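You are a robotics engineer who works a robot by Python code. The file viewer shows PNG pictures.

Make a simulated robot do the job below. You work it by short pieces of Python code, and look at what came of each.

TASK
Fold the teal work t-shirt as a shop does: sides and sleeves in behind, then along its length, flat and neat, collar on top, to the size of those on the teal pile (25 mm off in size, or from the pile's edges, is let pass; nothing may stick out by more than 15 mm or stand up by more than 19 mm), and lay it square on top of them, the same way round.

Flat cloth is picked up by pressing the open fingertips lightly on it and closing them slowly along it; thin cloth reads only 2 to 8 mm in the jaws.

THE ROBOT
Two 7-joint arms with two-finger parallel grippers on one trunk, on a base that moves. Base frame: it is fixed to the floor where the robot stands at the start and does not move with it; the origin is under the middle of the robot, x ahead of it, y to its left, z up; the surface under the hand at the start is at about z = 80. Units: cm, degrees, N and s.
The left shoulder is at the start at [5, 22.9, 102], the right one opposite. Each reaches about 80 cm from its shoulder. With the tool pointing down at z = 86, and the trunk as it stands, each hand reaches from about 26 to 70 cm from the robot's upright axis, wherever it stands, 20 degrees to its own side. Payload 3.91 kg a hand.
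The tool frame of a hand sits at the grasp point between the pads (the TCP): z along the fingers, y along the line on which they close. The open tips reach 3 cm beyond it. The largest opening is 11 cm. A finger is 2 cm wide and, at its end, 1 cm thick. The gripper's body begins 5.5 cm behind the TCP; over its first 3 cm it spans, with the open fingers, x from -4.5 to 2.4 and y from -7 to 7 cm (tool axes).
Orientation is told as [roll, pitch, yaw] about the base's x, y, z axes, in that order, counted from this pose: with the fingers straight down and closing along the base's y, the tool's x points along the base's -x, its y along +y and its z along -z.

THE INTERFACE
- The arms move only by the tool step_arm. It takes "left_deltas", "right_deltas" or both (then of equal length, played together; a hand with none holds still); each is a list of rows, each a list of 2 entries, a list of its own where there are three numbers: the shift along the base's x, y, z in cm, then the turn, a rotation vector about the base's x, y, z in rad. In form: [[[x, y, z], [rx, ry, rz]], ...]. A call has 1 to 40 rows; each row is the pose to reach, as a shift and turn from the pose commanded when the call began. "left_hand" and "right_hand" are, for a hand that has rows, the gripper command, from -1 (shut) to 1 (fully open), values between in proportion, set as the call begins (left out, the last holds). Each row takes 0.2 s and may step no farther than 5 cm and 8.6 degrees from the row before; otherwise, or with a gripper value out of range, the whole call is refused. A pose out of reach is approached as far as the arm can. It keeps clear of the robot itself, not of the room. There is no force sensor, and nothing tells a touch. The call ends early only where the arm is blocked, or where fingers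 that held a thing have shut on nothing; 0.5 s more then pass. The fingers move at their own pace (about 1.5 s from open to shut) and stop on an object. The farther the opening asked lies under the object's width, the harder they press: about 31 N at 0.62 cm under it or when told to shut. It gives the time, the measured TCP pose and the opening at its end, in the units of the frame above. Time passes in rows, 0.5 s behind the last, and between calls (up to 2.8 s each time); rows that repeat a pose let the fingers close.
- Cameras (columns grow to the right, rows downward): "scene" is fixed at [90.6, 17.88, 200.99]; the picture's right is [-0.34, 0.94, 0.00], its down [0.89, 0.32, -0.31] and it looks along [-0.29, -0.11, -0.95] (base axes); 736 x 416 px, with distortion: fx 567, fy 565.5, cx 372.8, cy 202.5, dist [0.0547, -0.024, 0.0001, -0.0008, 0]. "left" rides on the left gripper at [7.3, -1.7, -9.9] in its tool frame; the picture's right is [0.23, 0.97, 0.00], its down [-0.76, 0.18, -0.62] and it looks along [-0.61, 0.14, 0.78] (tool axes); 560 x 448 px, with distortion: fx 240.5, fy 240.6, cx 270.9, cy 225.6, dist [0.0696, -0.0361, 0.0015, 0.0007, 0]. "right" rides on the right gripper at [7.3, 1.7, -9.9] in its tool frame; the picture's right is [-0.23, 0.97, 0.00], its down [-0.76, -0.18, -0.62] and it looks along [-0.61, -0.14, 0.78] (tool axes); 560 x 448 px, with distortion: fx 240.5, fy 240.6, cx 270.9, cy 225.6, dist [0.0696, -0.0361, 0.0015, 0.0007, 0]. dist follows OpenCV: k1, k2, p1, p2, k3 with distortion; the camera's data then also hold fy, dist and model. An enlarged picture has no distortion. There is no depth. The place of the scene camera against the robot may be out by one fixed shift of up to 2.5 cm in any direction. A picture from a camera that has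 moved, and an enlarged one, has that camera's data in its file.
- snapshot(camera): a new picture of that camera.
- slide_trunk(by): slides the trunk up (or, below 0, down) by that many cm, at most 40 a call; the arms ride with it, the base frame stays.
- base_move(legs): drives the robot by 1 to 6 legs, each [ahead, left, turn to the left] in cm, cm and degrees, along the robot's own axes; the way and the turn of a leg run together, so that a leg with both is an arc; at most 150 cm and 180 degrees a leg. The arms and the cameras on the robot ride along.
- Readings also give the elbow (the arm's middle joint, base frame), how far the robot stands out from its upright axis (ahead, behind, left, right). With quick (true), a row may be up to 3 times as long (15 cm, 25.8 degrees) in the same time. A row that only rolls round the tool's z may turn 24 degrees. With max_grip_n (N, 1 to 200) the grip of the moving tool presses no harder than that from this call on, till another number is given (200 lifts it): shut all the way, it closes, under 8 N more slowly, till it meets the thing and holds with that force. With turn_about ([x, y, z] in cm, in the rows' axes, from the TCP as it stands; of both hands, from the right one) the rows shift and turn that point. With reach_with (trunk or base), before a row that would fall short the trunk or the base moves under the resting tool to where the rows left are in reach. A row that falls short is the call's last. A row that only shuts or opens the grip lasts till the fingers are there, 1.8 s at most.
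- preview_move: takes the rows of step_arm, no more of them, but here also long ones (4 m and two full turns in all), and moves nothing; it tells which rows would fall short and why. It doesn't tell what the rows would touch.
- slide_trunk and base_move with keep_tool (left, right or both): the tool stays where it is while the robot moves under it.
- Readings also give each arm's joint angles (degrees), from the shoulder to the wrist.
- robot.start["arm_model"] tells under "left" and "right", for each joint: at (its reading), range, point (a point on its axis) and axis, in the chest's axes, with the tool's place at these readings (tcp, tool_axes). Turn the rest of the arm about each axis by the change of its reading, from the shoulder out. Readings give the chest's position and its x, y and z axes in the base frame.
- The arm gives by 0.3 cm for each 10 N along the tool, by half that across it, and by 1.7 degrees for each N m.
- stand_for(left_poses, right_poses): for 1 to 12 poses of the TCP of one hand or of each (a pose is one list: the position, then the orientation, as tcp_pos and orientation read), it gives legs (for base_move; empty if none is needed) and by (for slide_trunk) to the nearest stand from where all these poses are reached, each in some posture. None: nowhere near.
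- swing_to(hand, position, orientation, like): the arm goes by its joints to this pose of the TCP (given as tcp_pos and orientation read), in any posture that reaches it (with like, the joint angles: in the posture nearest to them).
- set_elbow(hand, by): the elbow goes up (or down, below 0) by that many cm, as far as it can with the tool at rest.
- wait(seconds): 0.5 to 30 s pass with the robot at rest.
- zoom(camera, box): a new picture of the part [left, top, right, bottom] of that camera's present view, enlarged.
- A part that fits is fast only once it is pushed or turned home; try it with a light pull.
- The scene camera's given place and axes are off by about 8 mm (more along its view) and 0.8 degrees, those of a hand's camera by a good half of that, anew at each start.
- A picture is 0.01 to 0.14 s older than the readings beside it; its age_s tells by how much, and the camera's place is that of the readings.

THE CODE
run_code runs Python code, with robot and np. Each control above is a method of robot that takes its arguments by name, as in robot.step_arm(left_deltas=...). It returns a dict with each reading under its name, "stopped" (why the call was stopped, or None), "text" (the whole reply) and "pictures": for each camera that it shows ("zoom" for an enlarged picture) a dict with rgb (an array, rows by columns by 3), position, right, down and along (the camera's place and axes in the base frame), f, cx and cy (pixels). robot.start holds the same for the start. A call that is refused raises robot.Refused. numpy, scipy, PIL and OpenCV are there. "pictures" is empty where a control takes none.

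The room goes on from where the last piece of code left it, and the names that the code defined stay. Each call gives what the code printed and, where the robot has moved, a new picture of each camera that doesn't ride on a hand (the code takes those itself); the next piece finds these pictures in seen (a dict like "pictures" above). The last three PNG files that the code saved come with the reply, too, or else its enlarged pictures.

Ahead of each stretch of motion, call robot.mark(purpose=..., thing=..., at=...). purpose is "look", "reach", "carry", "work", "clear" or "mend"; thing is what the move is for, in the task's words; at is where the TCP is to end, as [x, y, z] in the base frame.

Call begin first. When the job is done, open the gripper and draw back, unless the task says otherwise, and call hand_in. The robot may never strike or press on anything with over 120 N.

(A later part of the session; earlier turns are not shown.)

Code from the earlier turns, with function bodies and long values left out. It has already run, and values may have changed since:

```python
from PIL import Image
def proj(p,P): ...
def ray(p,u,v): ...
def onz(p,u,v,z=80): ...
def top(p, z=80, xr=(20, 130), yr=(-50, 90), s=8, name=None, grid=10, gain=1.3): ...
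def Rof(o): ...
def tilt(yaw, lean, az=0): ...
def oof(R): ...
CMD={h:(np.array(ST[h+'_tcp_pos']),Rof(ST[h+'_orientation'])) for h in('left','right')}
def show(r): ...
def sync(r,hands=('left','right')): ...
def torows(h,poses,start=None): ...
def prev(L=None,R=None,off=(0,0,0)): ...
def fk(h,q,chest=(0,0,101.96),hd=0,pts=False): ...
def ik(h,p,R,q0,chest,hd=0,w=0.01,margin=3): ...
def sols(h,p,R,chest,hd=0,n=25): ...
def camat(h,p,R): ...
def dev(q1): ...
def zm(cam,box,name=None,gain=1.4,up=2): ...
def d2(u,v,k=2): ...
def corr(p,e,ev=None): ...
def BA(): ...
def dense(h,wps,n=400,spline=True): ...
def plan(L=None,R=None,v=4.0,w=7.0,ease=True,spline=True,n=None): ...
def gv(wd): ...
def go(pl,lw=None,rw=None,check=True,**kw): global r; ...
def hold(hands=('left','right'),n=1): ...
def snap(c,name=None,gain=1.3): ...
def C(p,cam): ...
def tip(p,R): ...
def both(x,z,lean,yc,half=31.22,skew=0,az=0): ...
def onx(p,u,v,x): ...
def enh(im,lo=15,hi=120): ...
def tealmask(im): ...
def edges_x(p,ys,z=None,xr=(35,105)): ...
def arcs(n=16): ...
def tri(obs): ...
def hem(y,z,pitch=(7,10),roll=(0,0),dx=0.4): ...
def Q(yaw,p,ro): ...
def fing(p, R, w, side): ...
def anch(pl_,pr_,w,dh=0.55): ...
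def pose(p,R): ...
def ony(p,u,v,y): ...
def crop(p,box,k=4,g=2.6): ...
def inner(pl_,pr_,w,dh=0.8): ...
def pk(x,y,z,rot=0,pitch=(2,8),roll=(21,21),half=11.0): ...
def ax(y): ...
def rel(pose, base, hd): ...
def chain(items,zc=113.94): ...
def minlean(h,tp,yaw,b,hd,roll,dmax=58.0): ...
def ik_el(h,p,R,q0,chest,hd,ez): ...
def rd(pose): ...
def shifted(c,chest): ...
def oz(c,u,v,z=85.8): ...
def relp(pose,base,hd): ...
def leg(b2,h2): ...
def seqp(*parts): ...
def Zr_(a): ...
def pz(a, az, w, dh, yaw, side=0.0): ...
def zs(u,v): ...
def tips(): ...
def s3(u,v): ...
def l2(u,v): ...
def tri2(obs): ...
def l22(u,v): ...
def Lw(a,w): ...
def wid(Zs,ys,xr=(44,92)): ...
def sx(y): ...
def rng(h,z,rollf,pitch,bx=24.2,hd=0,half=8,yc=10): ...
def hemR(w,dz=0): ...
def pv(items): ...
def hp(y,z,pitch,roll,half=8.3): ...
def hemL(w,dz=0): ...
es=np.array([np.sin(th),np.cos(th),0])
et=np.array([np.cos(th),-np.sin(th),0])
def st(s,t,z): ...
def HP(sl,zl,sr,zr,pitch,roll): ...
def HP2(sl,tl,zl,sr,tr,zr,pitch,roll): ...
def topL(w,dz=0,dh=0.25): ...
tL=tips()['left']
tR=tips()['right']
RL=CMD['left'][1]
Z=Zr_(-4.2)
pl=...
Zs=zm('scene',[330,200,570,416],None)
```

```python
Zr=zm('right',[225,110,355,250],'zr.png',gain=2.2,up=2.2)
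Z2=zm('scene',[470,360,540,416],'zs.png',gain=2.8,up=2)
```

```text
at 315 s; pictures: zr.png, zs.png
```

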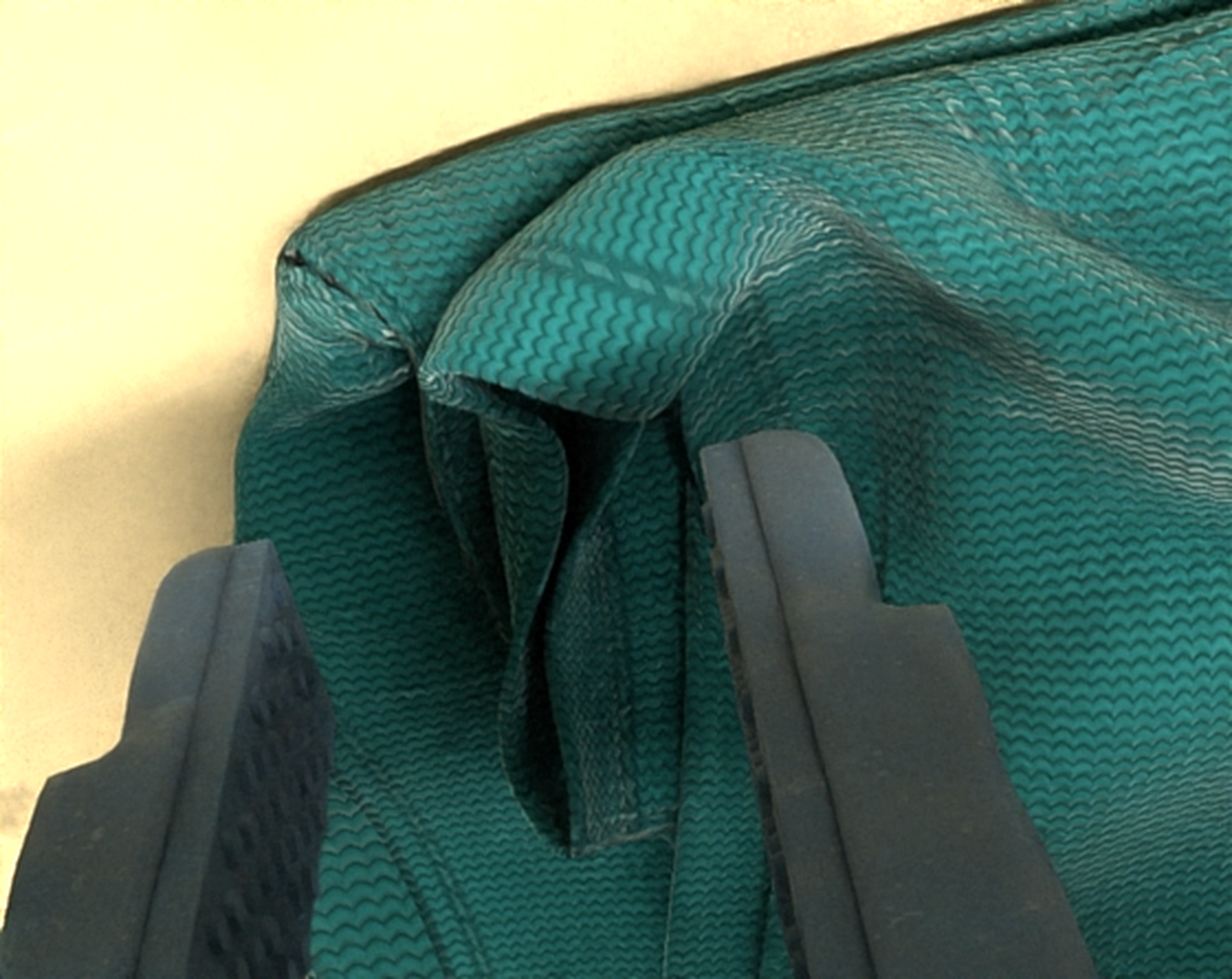

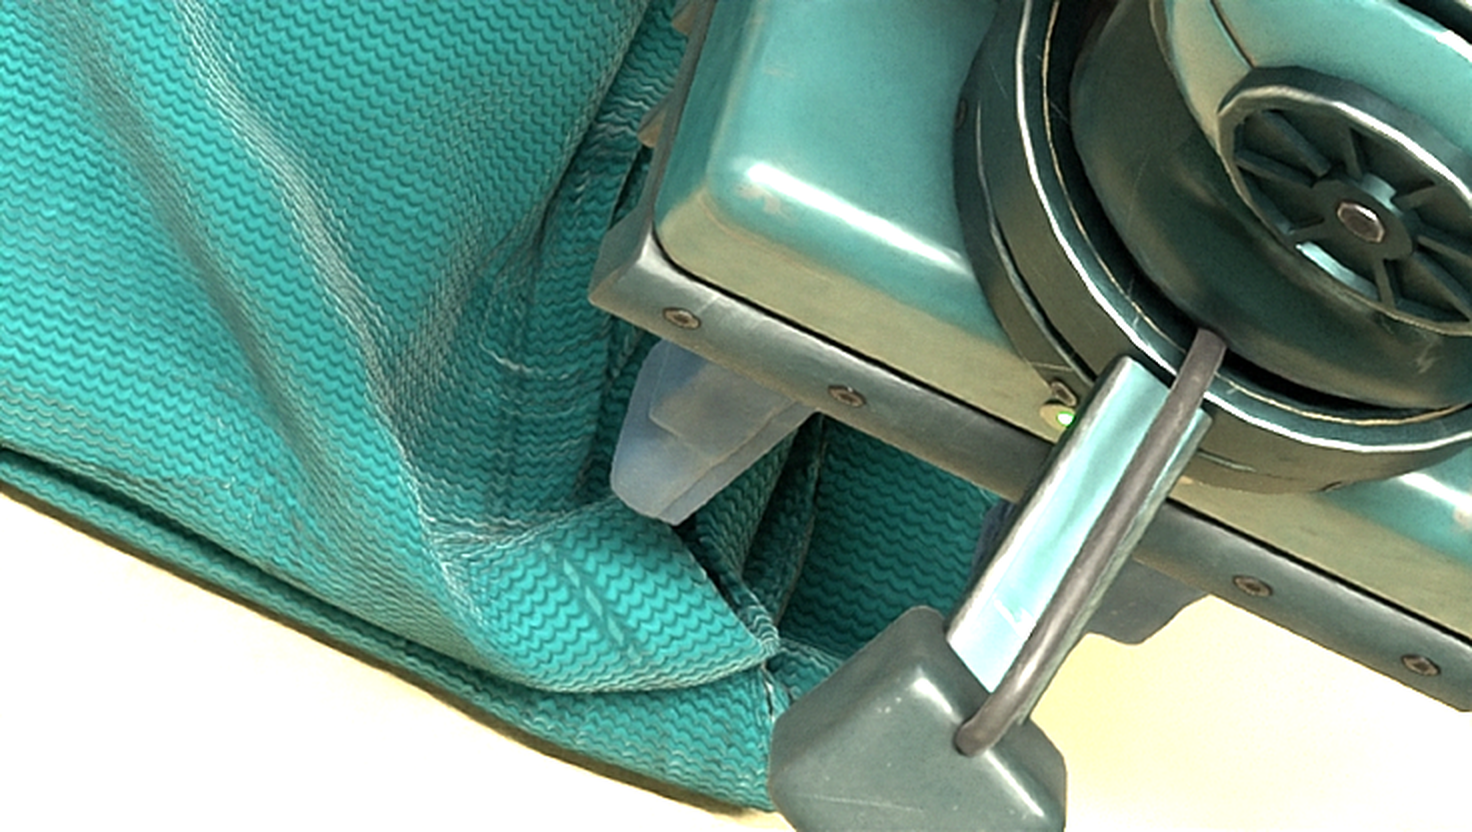

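```python
cr=C(Zr,'right'); cs=C(Z2,'scene')
print('corner',tri2([(cr,l22(422,374)),(cs,l2(778,645))]))
print('front hem top',tri2([(cr,l22(655,418)),(cs,l2(640,500))]))
print('stitch',tri2([(cr,l22(620,278)),(cs,l2(590,600))]))
print('shoulder',tri2([(cr,l22(285,250)),(cs,l2(775,808))]))
for k,uv in {'flap inner corner':(572,855),'flap curl':(565,470),'flap low':(500,720),'back hem':(682,700),'front hem':(770,900),'ridge':(850,230)}.items(): print(k,[onz(cr,*l22(*uv),z).round(1) for z in(82,83,84)])
```

```text
corner (array([83.64, 46.02, 80.11]), [0.03, 0.03])
front hem top (array([82.67, 43.15, 82.9 ]), [0.03, 0.03])
stitch (array([84.11, 43.18, 81.36]), [0.04, 0.04])
shoulder (array([85.3 , 50.04, 65.25]), [0.16, 0.16])
flap inner corner [array([77.1, 45.7, 82. ]), array([77.5, 45.6, 83. ]), array([78. , 45.5, 84. ])]
flap curl [array([82.2, 44.4, 82. ]), array([82.4, 44.3, 83. ]), array([82.5, 44.3, 84. ])]
flap low [array([79.2, 46.1, 82. ]), array([79.6, 46. , 83. ]), array([79.9, 45.8, 84. ])]
back hem [array([78.9, 43.8, 82. ]), array([79.2, 43.7, 83. ]), array([79.5, 43.7, 84. ])]
front hem [array([75.8, 43.3, 82. ]), array([76.3, 43.3, 83. ]), array([76.7, 43.3, 84. ])]
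ridge [array([84. , 40.4, 82. ]), array([84.1, 40.6, 83. ]), array([84.1, 40.7, 84. ])]
at 315 s; pictures: none, as the robot has not moved
```

```python
robot.mark(purpose='mend',thing='teal work t-shirt',at=[83,48.5,85])
r=robot.base_move(legs=[leg((28.4,43.3),0)],keep_tool='both'); sync(r); show(r)
Z=Zr_(-4.2); RLs=Z*Q(180,12,0); RRs=Z*Q(-180,13,-12)
pl=plan(L=[tip((63.6,39.5,84),RLs),tip((63.6,39,81.2),RLs)],R=[tip((80.9,38.6,85),RRs),tip((81.0,38.6,82.6),RRs)],v=2.2)
go(pl,lw=0,rw=0)
pl=plan(R=[tip((81.5,40.5,82.15),RRs),tip((82.4,43.5,82.0),RRs),tip((83.6,47.3,81.9),RRs),tip((84,49,83.2),RRs),tip((83,46,87.5),Z*Q(-180,14,-4))],v=1.4); print(len(pl['right'])); go(pl)
Rp=snap('right','r.png',1.6)
Zr=zm('right',[215,110,365,270],'zr.png',gain=2.2,up=2)
```

```text
t 316.7 stopped None base [28.18, 43.27, -0.1] chest [28.45, 43.33, 113.57] out [60.0, 30.0, 39.0, 32.0]
  left [62.78, 46.39, 91.65] [4.0, 13.8, 176.7] w 3.53 elb [61.89, 75.41, 121.8] q [107.7, 20.6, -113.5, 126.5, -101.8, 65.6, 104.2] cmd [62.78 46.39 91.65]
  right [81.89, 44.48, 91.66] [0.3, 17.1, 175.6] w 3.5 elb [64.3, 17.49, 112.6] q [88.6, 8.9, -94.9, 79.1, -107.3, 80.7, 76.9] cmd [81.89 44.48 91.66]
t 318.7 stopped None base [28.18, 43.25, -0.1] chest [28.39, 43.26, 113.57] out [59.0, 30.0, 30.0, 33.0]
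  left [62.96, 39.02, 84.2] [0.1, 12.0, 175.9] w 0.0 elb [64.29, 65.4, 116.8] q [97.6, 1.9, -117.1, 109.1, -104.3, 65.1, 107.4] cmd [62.98 39.05 84.13]
  right [80.36, 39.17, 85.46] [12.1, 12.9, 178.6] w 0.0 elb [64.1, 16.71, 110.4] q [84.9, 10.4, -101.4, 78.8, -108.7, 84.6, 74.5] cmd [80.37 39.26 85.46]
15
t 322.2 stopped None base [28.18, 43.25, -0.1] chest [28.39, 43.26, 113.56] out [61.0, 30.0, 30.0, 30.0]
  left [62.97, 39.03, 84.21] [0.1, 12.0, 175.9] w 0.0 elb [64.29, 65.4, 116.8] q [97.6, 2.0, -117.1, 109.2, -104.3, 65.1, 107.4] cmd [62.98 39.05 84.13]
  right [82.25, 46.21, 90.43] [4.0, 14.0, 176.8] w 0.0 elb [64.4, 21.0, 111.9] q [87.2, 2.4, -95.1, 69.6, -105.4, 83.5, 72.6] cmd [82.29 46.26 90.4 ]
at 322 s; pictures: scene, r.png, zr.png
```

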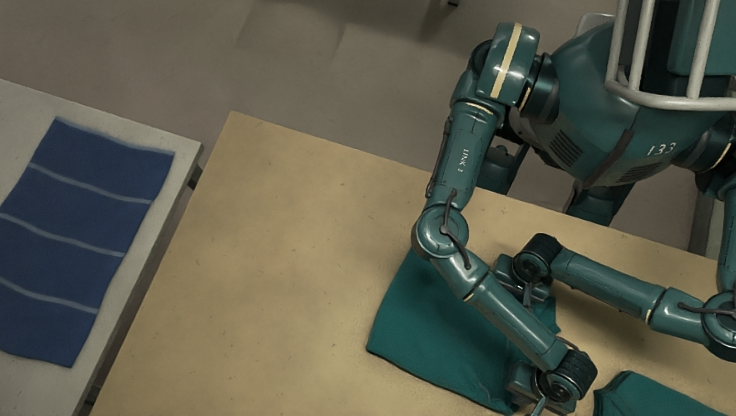

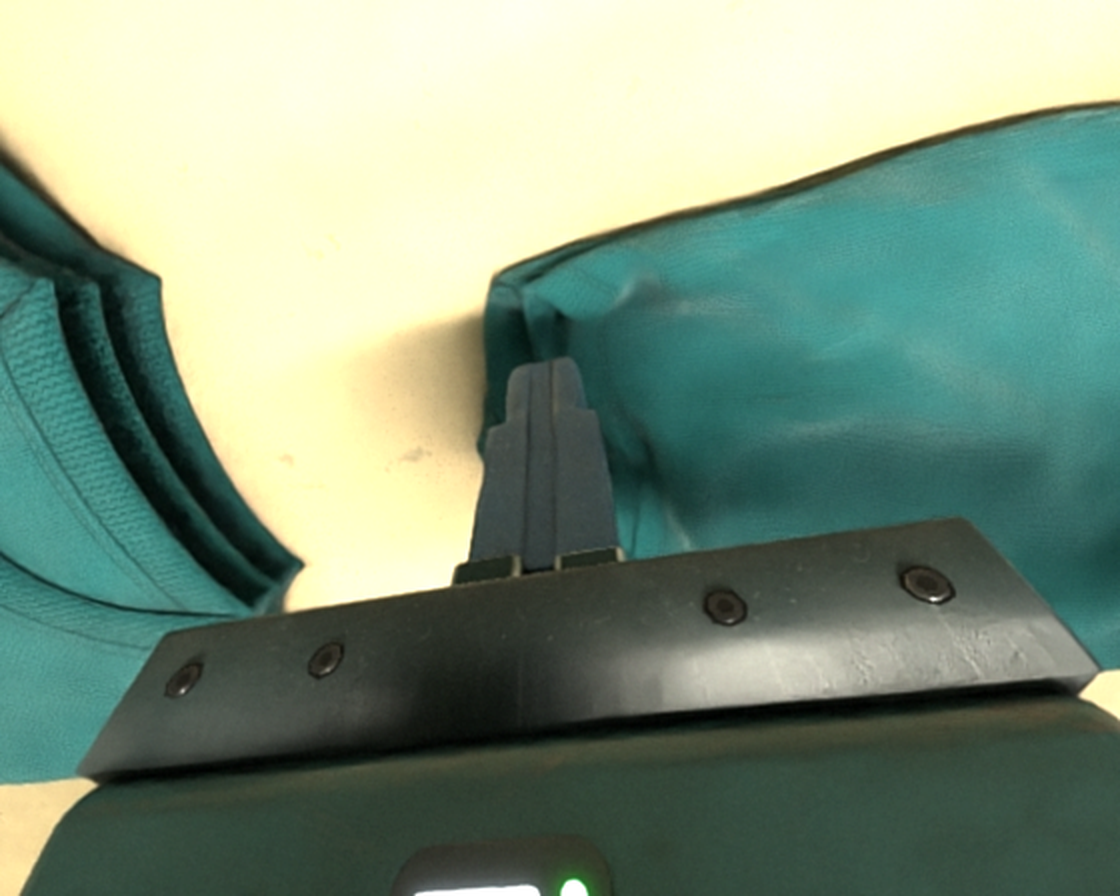

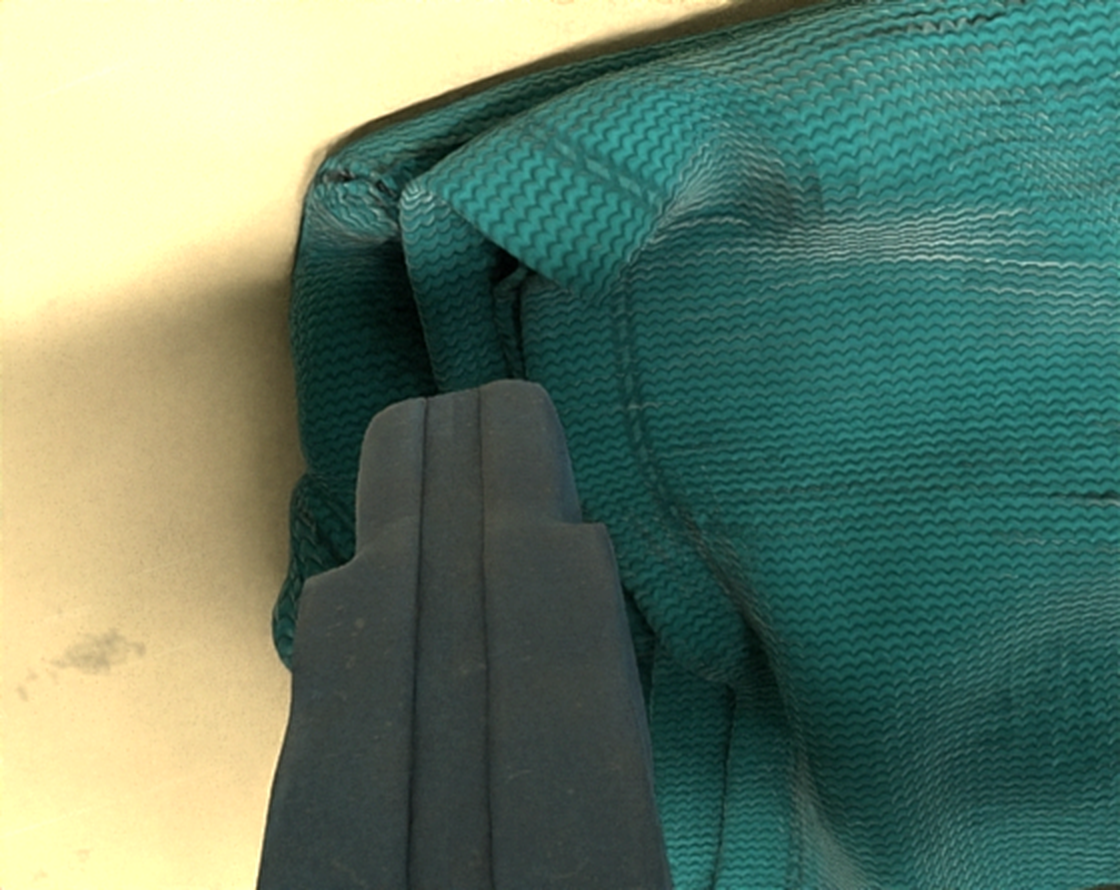

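```python
cr=C(Rp,'right')
for k,uv,z in [('pile low far tip',(160,279),81.3),('pile low near tip',(303,567),81.3),('pile top far tip',(50,279),85.3),('pile mid far tip',(98,282),83.3),('packet far shoulder',(494,280),81)]: print(k,onz(cr,*l2(*uv),z).round(1))
Lp=snap('left','l.png',1.6)
Zs=zm('scene',[340,200,736,416],None); top(C(Zs,'scene'),81.2,(52,96),(10,76),20,'t.png',grid=2,gain=2.2);
```

```text
pile low far tip [89.6 59.9 81.3]
pile low near tip [75.6 61.3 81.3]
pile top far tip [90.1 60.3 85.3]
pile mid far tip [89.9 60.5 83.3]
packet far shoulder [85.9 47.5 81. ]
at 322 s; pictures: l.png, t.png
```

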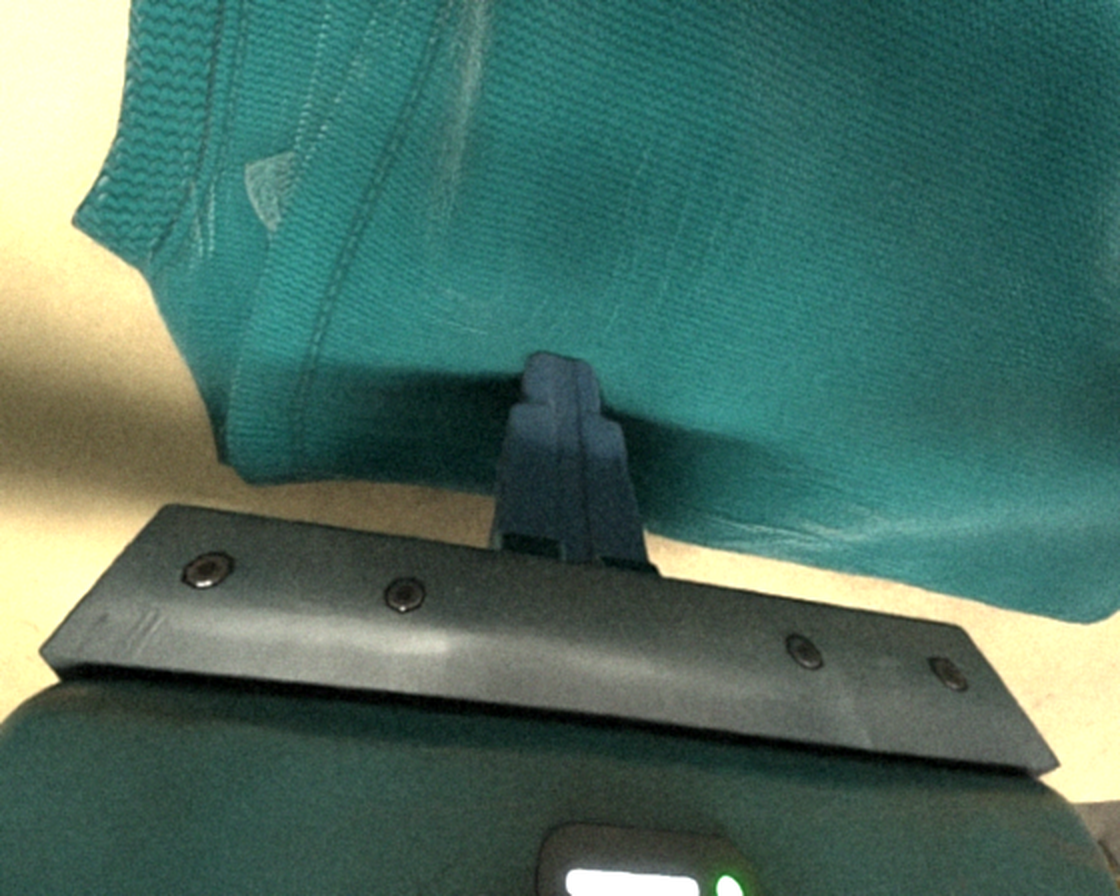

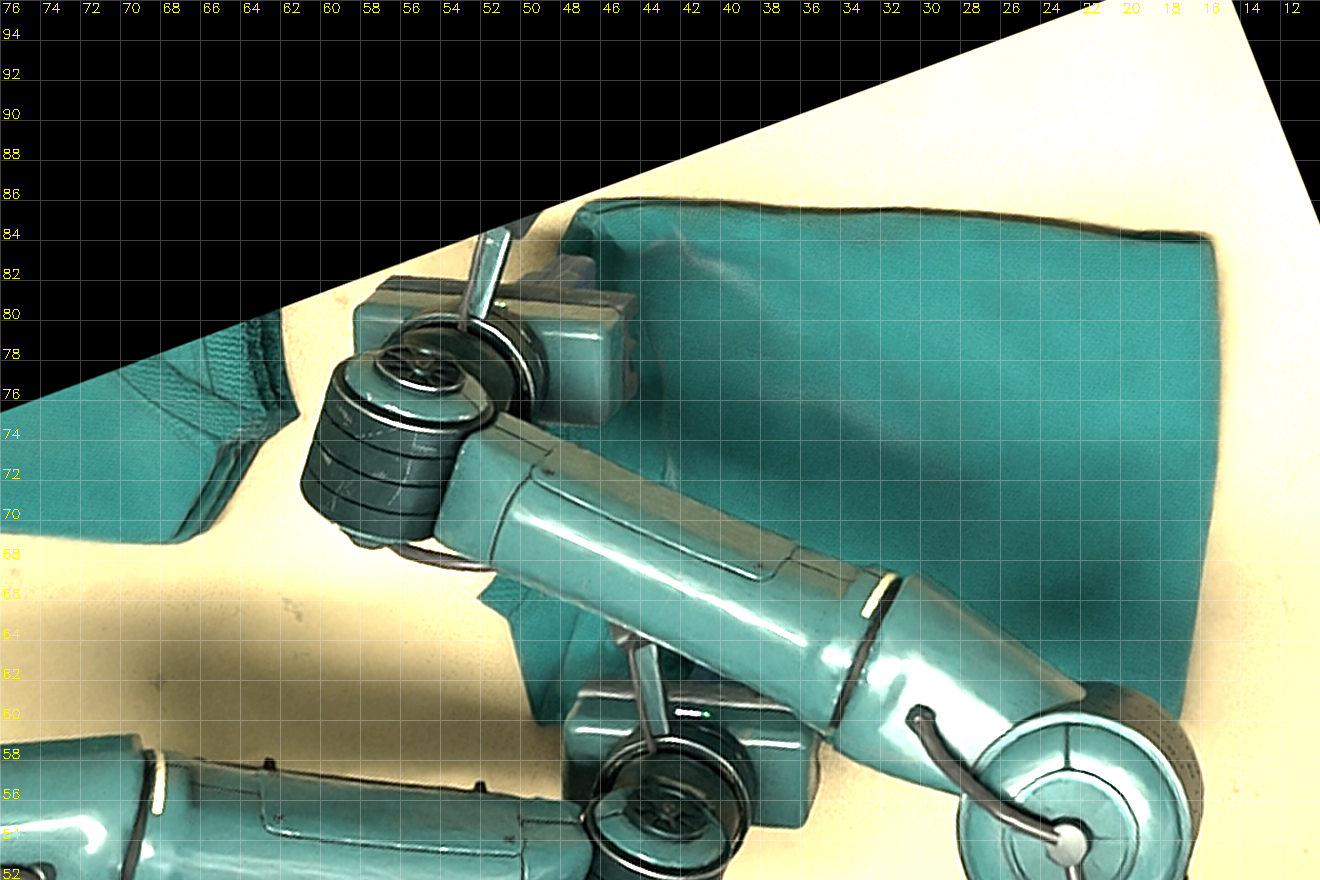

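```python
robot.mark(purpose='carry',thing='teal work t-shirt',at=[81.4,46.5,84.3])
RLa=Z*Q(180,15,0); RRa=Z*Q(-180,20,4); Z5=Zr_(-5.4); RLb=Z5*Q(180,17,0); RRb=Z5*Q(-180,22,6)
print(prev([tip((63.6,39,81.15),RLa),tip((72.86,47.35,81.2),RLb)],[tip((80.8,37.6,81.7),RRa),tip((90.03,45.6,81.7),RRb)]))
go(plan(L=[tip((63.6,39,81.2),Z*Q(180,13.5,0)),tip((63.6,39,81.12),RLa)],R=[tip((81.2,38.4,84.2),RRa),tip((80.8,37.6,81.65),RRa)],v=2.6))
```

```text
every row is in reach
t 324.1 stopped None base [28.18, 43.25, -0.1] chest [28.37, 43.27, 113.57] out [57.0, 30.0, 30.0, 40.0]
  left [62.76, 39.02, 84.1] [-0.1, 14.9, 175.9] w 0.0 elb [64.3, 64.91, 116.91] q [98.0, 1.0, -118.0, 110.8, -108.1, 65.9, 111.3] cmd [62.83 39.06 84.02]
  right [79.71, 37.45, 84.59] [-4.2, 20.0, 174.4] w 0.0 elb [62.1, 9.5, 108.69] q [80.9, 24.1, -98.6, 94.3, -119.0, 70.7, 81.8] cmd [79.76 37.48 84.46]
at 324 s; pictures: scene
```

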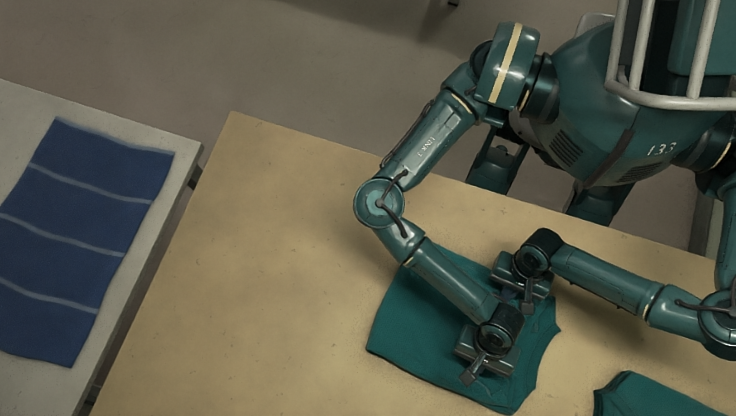

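```python
pl=plan(L=[tip((64.5,39.8,81.02),RLa),tip((72.86,47.35,81.05),RLb)],R=[tip((81.7,38.4,81.55),RRa),tip((90.03,45.6,81.6),RRb)],v=1.3,spline=False); print(len(pl['left'])); go(pl)
Lp=snap('left','l.png',1.6); Rp=snap('right','r.png',1.6)
Zs=zm('scene',[340,200,736,416],None); top(C(Zs,'scene'),81.2,(56,100),(14,76),20,'t.png',grid=2,gain=2.2);
```

```text
12
t 327.0 stopped None base [28.18, 43.25, -0.1] chest [28.36, 43.25, 113.58] out [65.0, 30.0, 36.0, 30.0]
  left [71.87, 47.33, 84.04] [0.0, 16.9, 174.7] w 0.0 elb [63.39, 73.3, 117.92] q [100.4, 16.4, -123.3, 107.2, -108.7, 57.6, 93.0] cmd [71.99 47.43 83.92]
  right [88.81, 45.33, 84.43] [-6.4, 21.9, 172.1] w 0.0 elb [63.9, 20.61, 107.59] q [79.1, 3.2, -95.1, 59.2, -115.1, 65.2, 69.3] cmd [88.88 45.42 84.37]
at 327 s; pictures: scene, l.png, r.png, t.png
```

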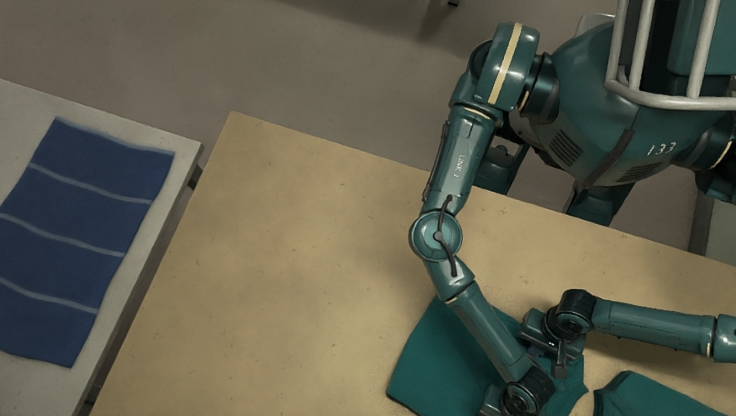

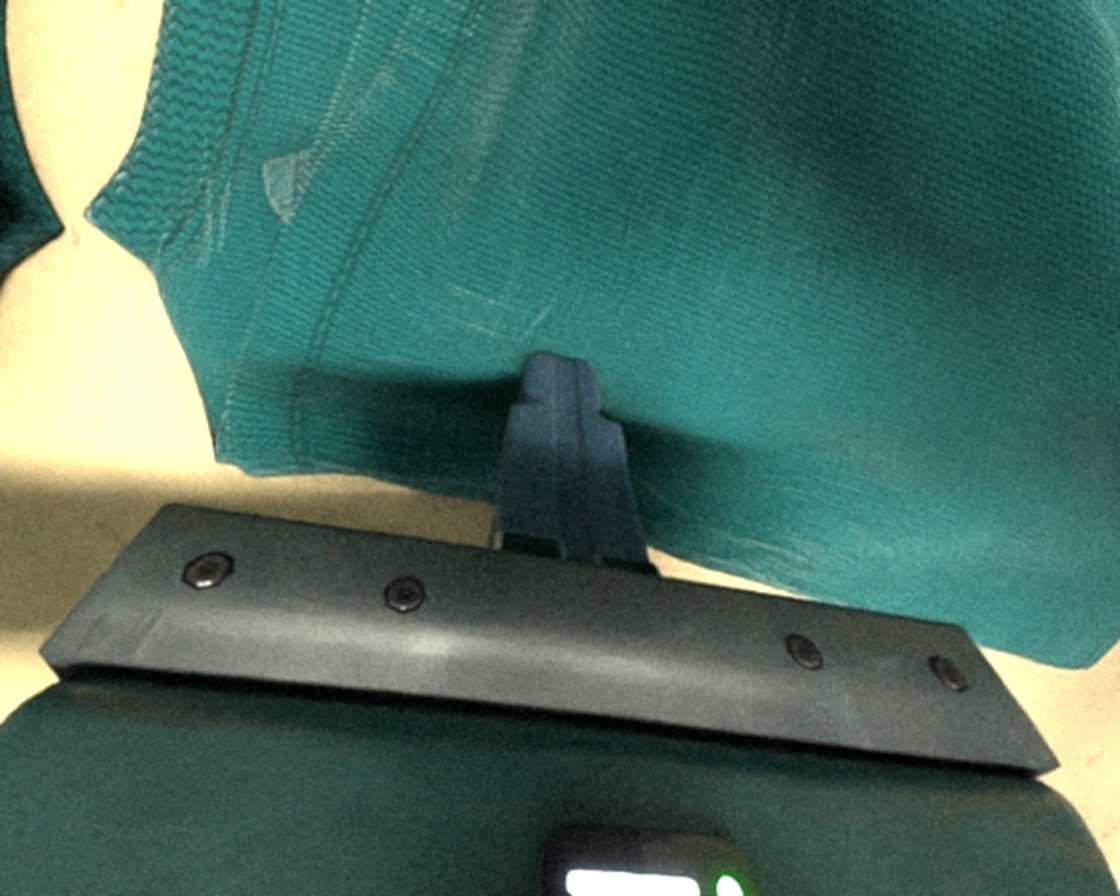

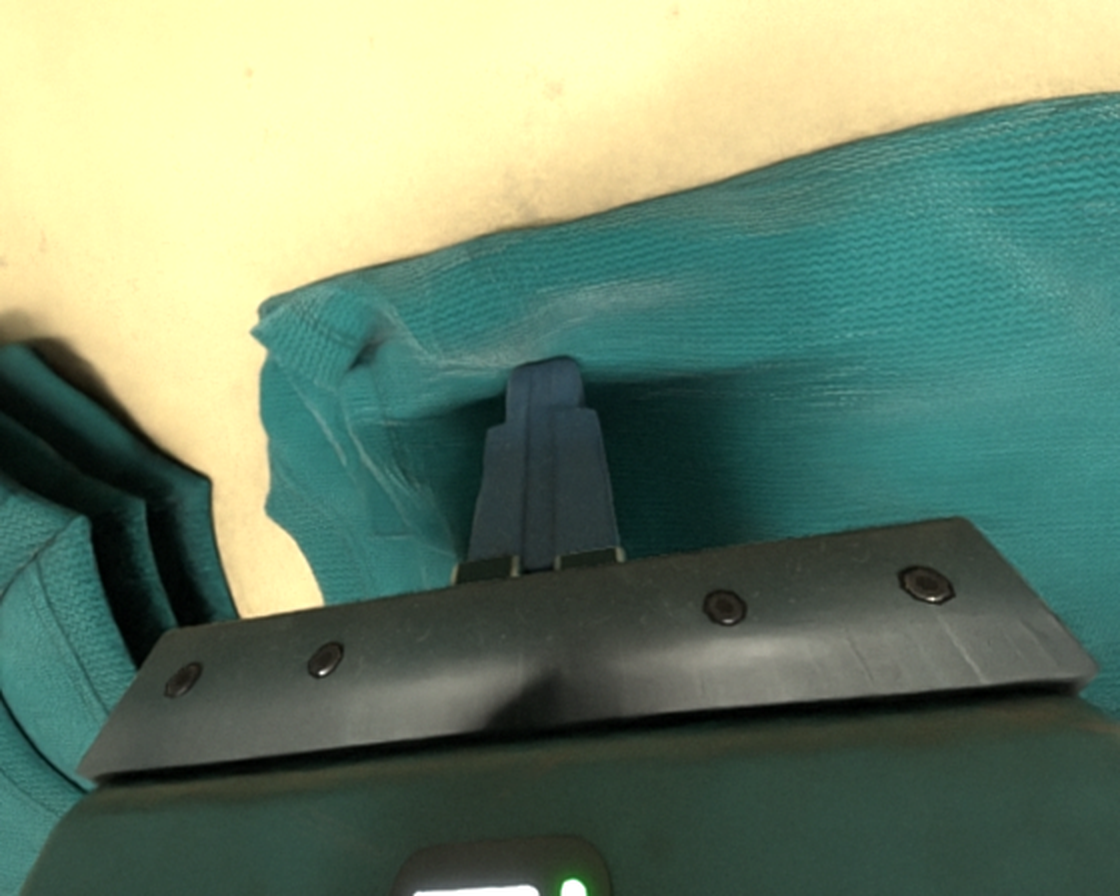

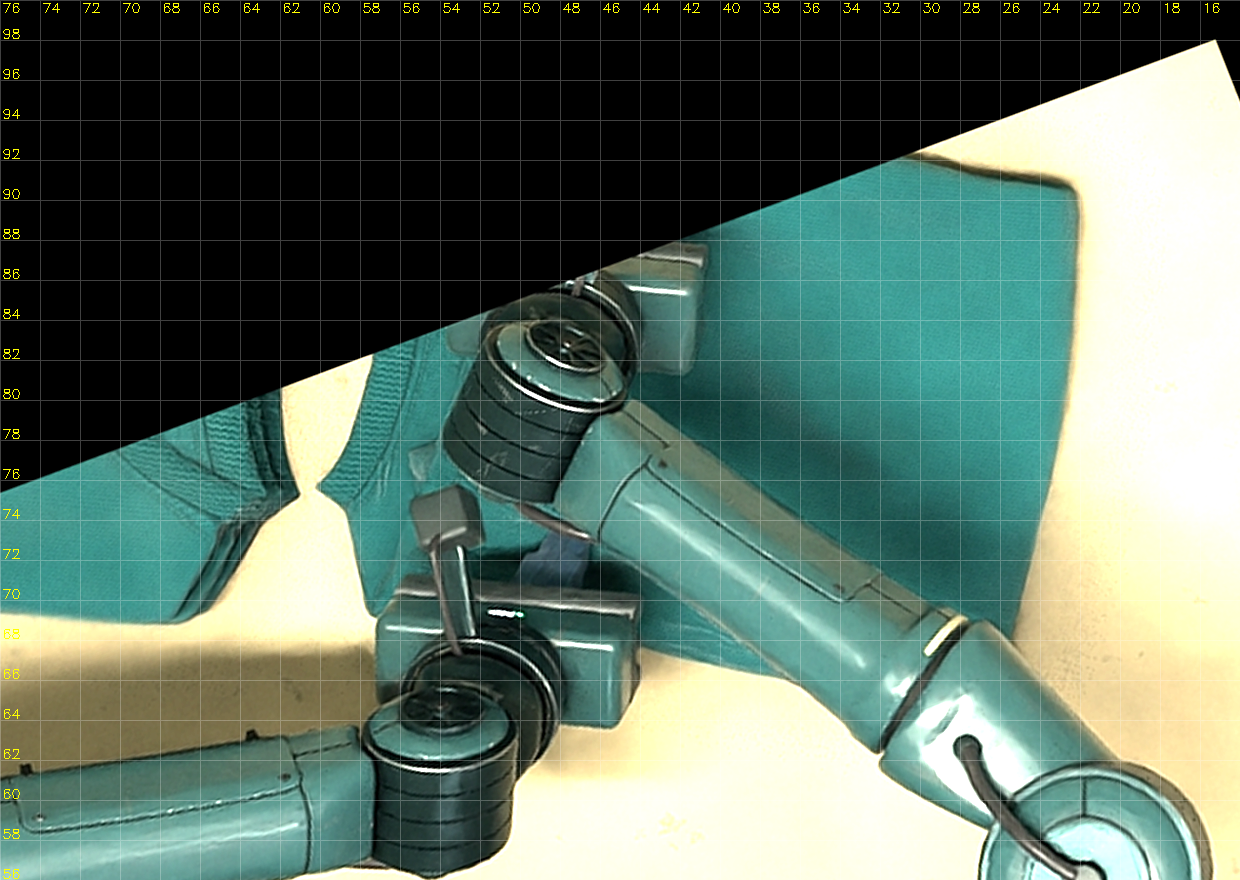

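```python
robot.mark(purpose='reach',thing='teal work t-shirt',at=[77.5,23.5,87.5])
Z8=Zr_(-8)
L=[tip((72.6,46.5,84),RLb),tip((70.6,33,86.5),Z8*Q(180,9,6)),tip((69.4,25.9,85.2),Z8*Q(180,5,9))]
R=[tip((89.8,44.8,84.5),RRb),tip((87.4,30.7,86.5),Z8*Q(-180,12,8)),tip((85.9,23.5,85.4),Z8*Q(-180,7,10))]
pl=plan(L=L,R=R,v=3.2); print(len(pl['left'])); go(pl,lw=4.4,rw=4.4)
Lp=snap('left','l.png',1.6); Rp=snap('right','r.png',1.6)
Zs=zm('scene',[340,200,736,416],None); top(C(Zs,'scene'),81.2,(56,100),(14,76),20,'t.png',grid=2,gain=2.2);
```

```text
10
t 329.9 stopped None base [28.18, 43.25, -0.1] chest [28.4, 43.25, 113.55] out [65.0, 30.0, 30.0, 47.0]
  left [69.07, 25.48, 88.17] [-9.1, 4.9, 171.3] w 4.44 elb [60.88, 51.99, 110.29] q [83.7, -23.4, -96.5, 58.0, -100.1, 90.9, 74.0] cmd [69.08 25.47 88.15]
  right [85.41, 22.96, 88.36] [-10.2, 7.0, 170.7] w 4.44 elb [58.51, 2.4, 110.0] q [81.8, 39.0, -89.2, 78.8, -93.9, 72.2, 48.3] cmd [85.47 23.04 88.33]
at 330 s; pictures: scene, l.png, r.png, t.png
```

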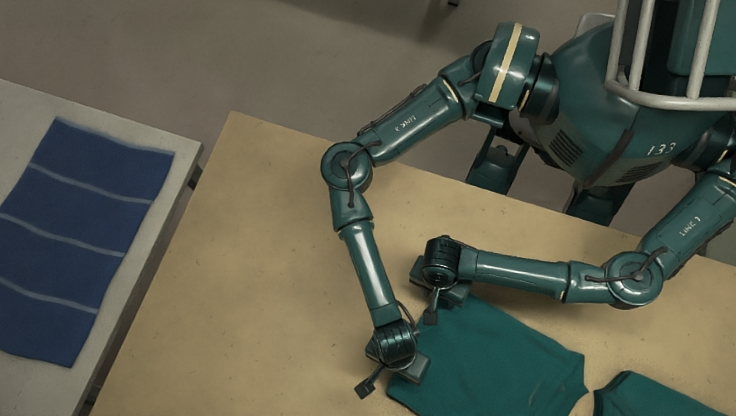

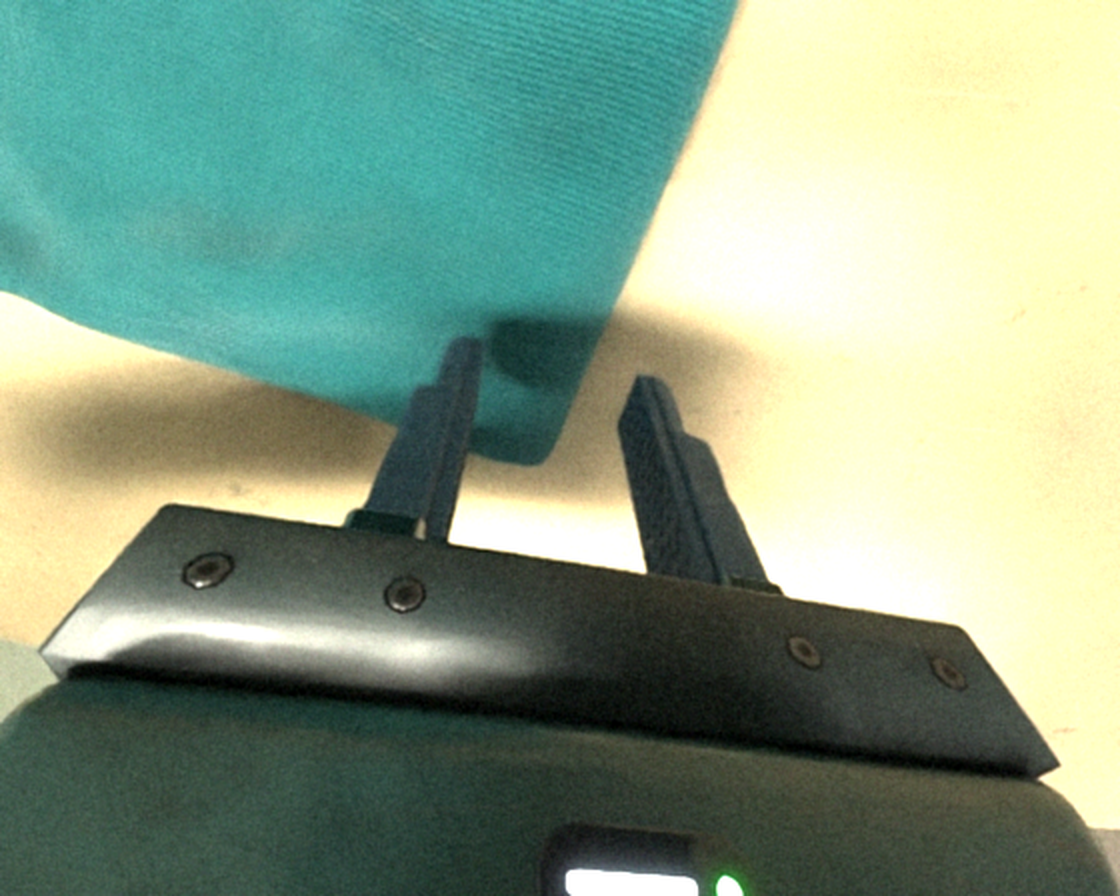

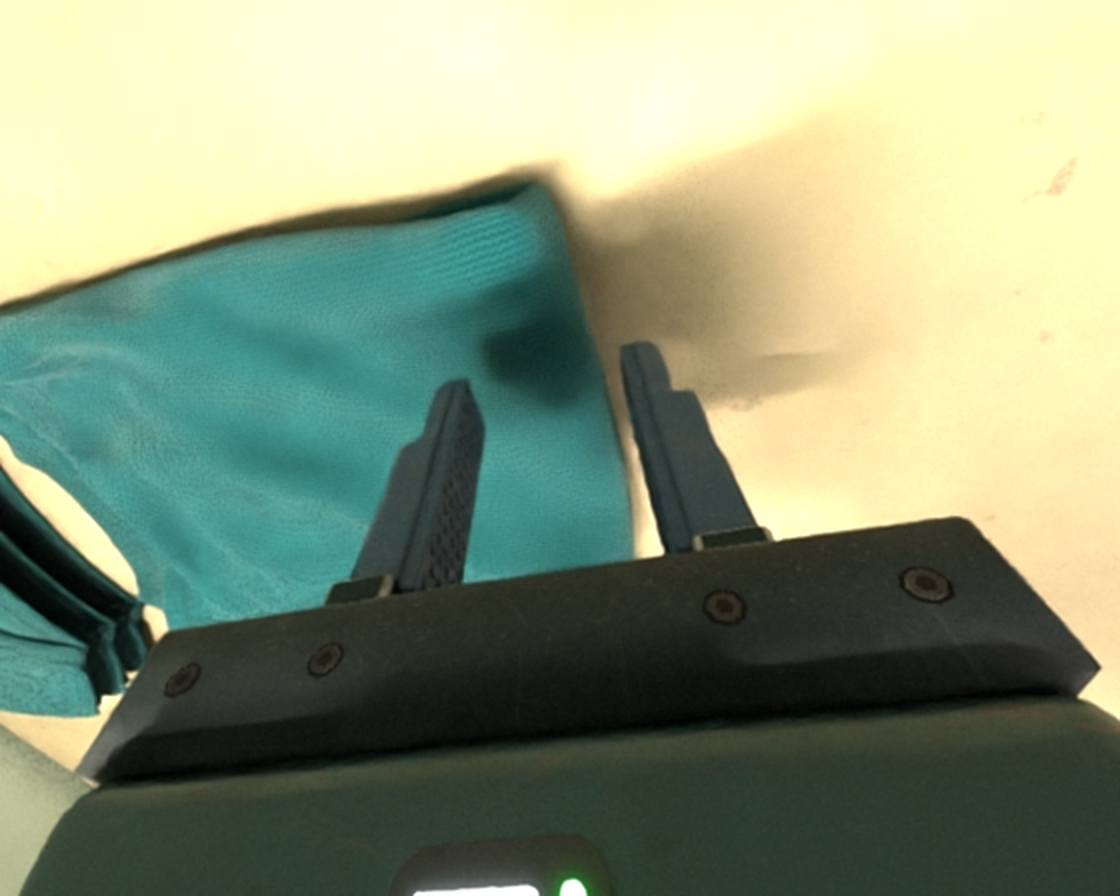

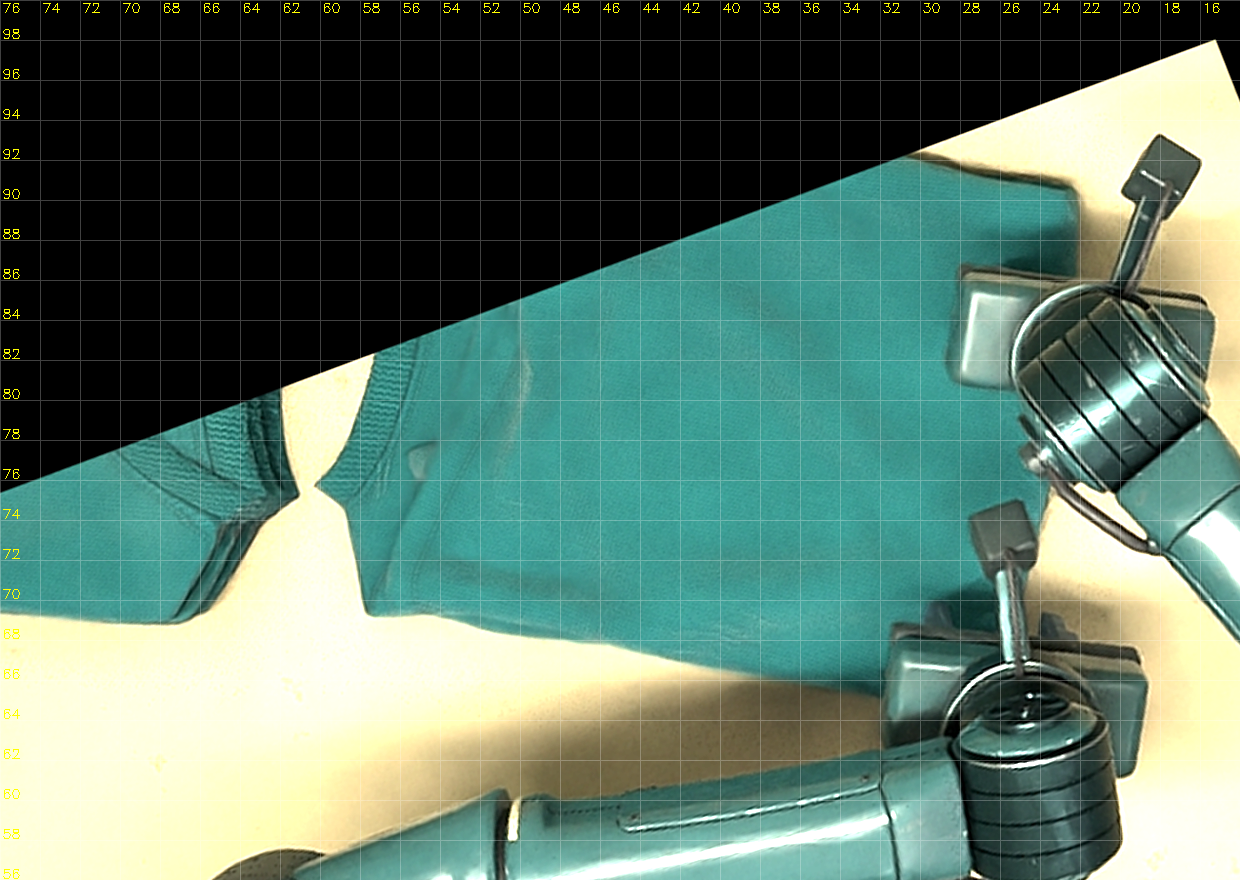

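```python
a=top(C(Lp,'left'),81.4,(60,80),(18,36),30,None,grid=1,gain=1.7); b_=top(C(Rp,'right'),81.6,(76,96),(16,34),30,None,grid=1,gain=1.7)
Image.fromarray(np.hstack([a,b_])).save('t.png')
for ro in(11,6,2):
  for pitch in(0,5):
    print(ro,pitch,prev([tip((69.4,26.0,80.6),Z8*Q(180,pitch,ro))],[tip((85.9,23.6,80.9),Z8*Q(-180,pitch+1,11))])[:260])
```

```text
11 0 left hand would fall short: row 1 (row 1: joint 2 at its end (1 is at the shoulder); short by 4.0 cm and 5.0 degrees; no clear posture reaches the last pose from here; it does with the base 10.0 cm ahead and 0.0 to the left; it does with the tool turned by [-2
11 5 left hand would fall short: row 1 (row 1: joint 2 at its end (1 is at the shoulder); short by 3.4 cm and 2.0 degrees; no clear posture reaches the last pose from here; it does with the base 10.0 cm ahead and 0.0 to the left; it does with the tool turned by [-2
6 0 every row is in reach
6 5 every row is in reach
2 0 every row is in reach
2 5 every row is in reach
at 330 s; pictures: scene, t.png
```

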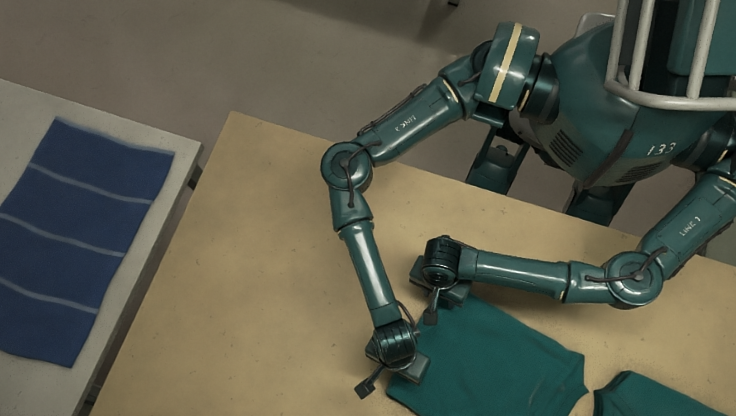

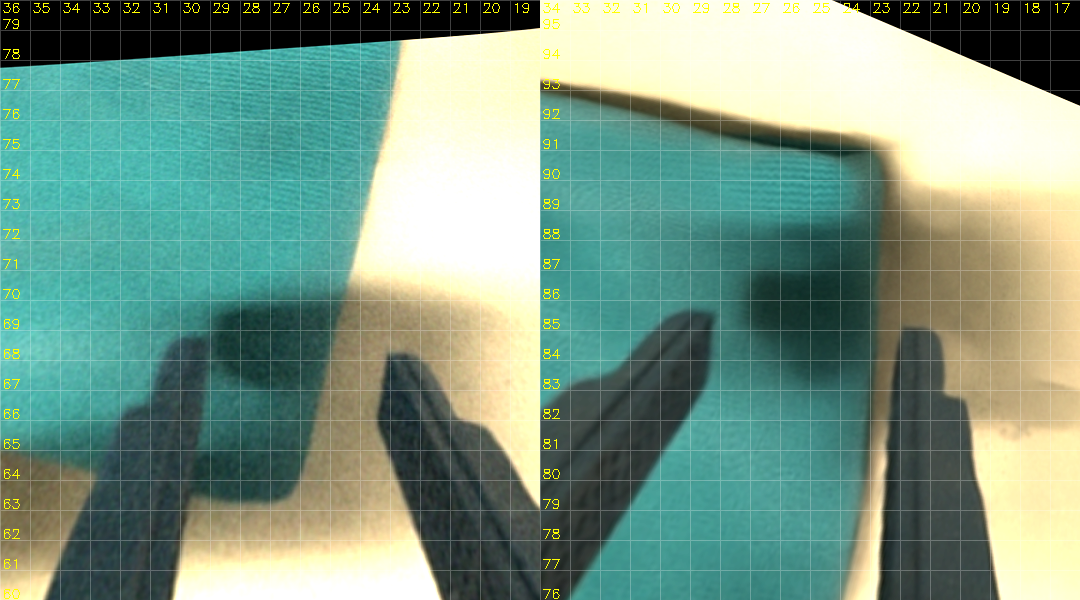

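```python
def fL(w,dh,dz=0): return pz((69.9,28.55,80.9+dz),-101,w,dh,169,side=SL)
def fR(w,dh,dz=0): return pz((86.3,26.55,81.25+dz),-95,w,dh,175,side=SR)
SL=4;SR=5
print(rd(fL(3.7,-0.6)),rd(fR(3.7,-0.7)))
for dh in(-0.55,-0.65,-0.75): print(dh,prev([fL(3.7,dh,2),fL(3.7,dh)],[fR(3.7,-0.75,2),fR(3.7,-0.75)])[:150])
for dh in(-0.55,-0.65,-0.75): print(dh,prev([fL(3.7,-0.55),fL(2.2,dh),fL(0.8,dh/2)],[fR(3.7,-0.75),fR(2.2,dh),fR(0.8,dh/2)])[:150])
```

```text
[69.22, 26.0, 83.57, -7.7, 4.0, 169.0] [85.84, 23.89, 83.85, -8.9, 5.0, 175.0]
-0.55 every row is in reach
-0.65 every row is in reach
-0.75 every row is in reach
-0.55 every row is in reach
-0.65 every row is in reach
-0.75 left hand would fall short: row 2 (row 2: joint 2 at its end (1 is at the shoulder); short by 0.2 cm and 4.0 degrees; another posture of the arm reach
at 330 s; pictures: scene
```

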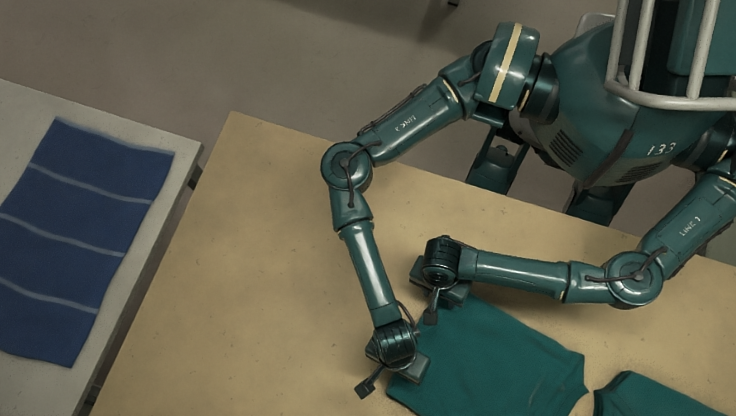

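```python
go(plan(L=[fL(4.4,-0.72,1.2),fL(4.4,-0.72)],R=[fR(4.4,-0.75,1.2),fR(4.4,-0.75)],v=1.3))
Lp=snap('left','l.png',1.6); Rp=snap('right','r.png',1.6)
```

```text
t 331.4 stopped None base [28.18, 43.25, -0.1] chest [28.38, 43.26, 113.56] out [66.0, 30.0, 30.0, 45.0]
  left [69.06, 25.57, 83.58] [-8.0, 4.2, 169.1] w 4.44 elb [60.49, 51.99, 107.9] q [78.9, -23.4, -100.1, 55.8, -102.1, 85.9, 70.9] cmd [69.15 25.65 83.5 ]
  right [85.79, 23.52, 83.93] [-8.4, 5.0, 175.1] w 4.41 elb [59.41, 4.29, 108.1] q [78.1, 34.7, -90.5, 72.0, -94.2, 70.7, 41.7] cmd [85.81 23.58 83.83]
at 332 s; pictures: scene, l.png, r.png
```

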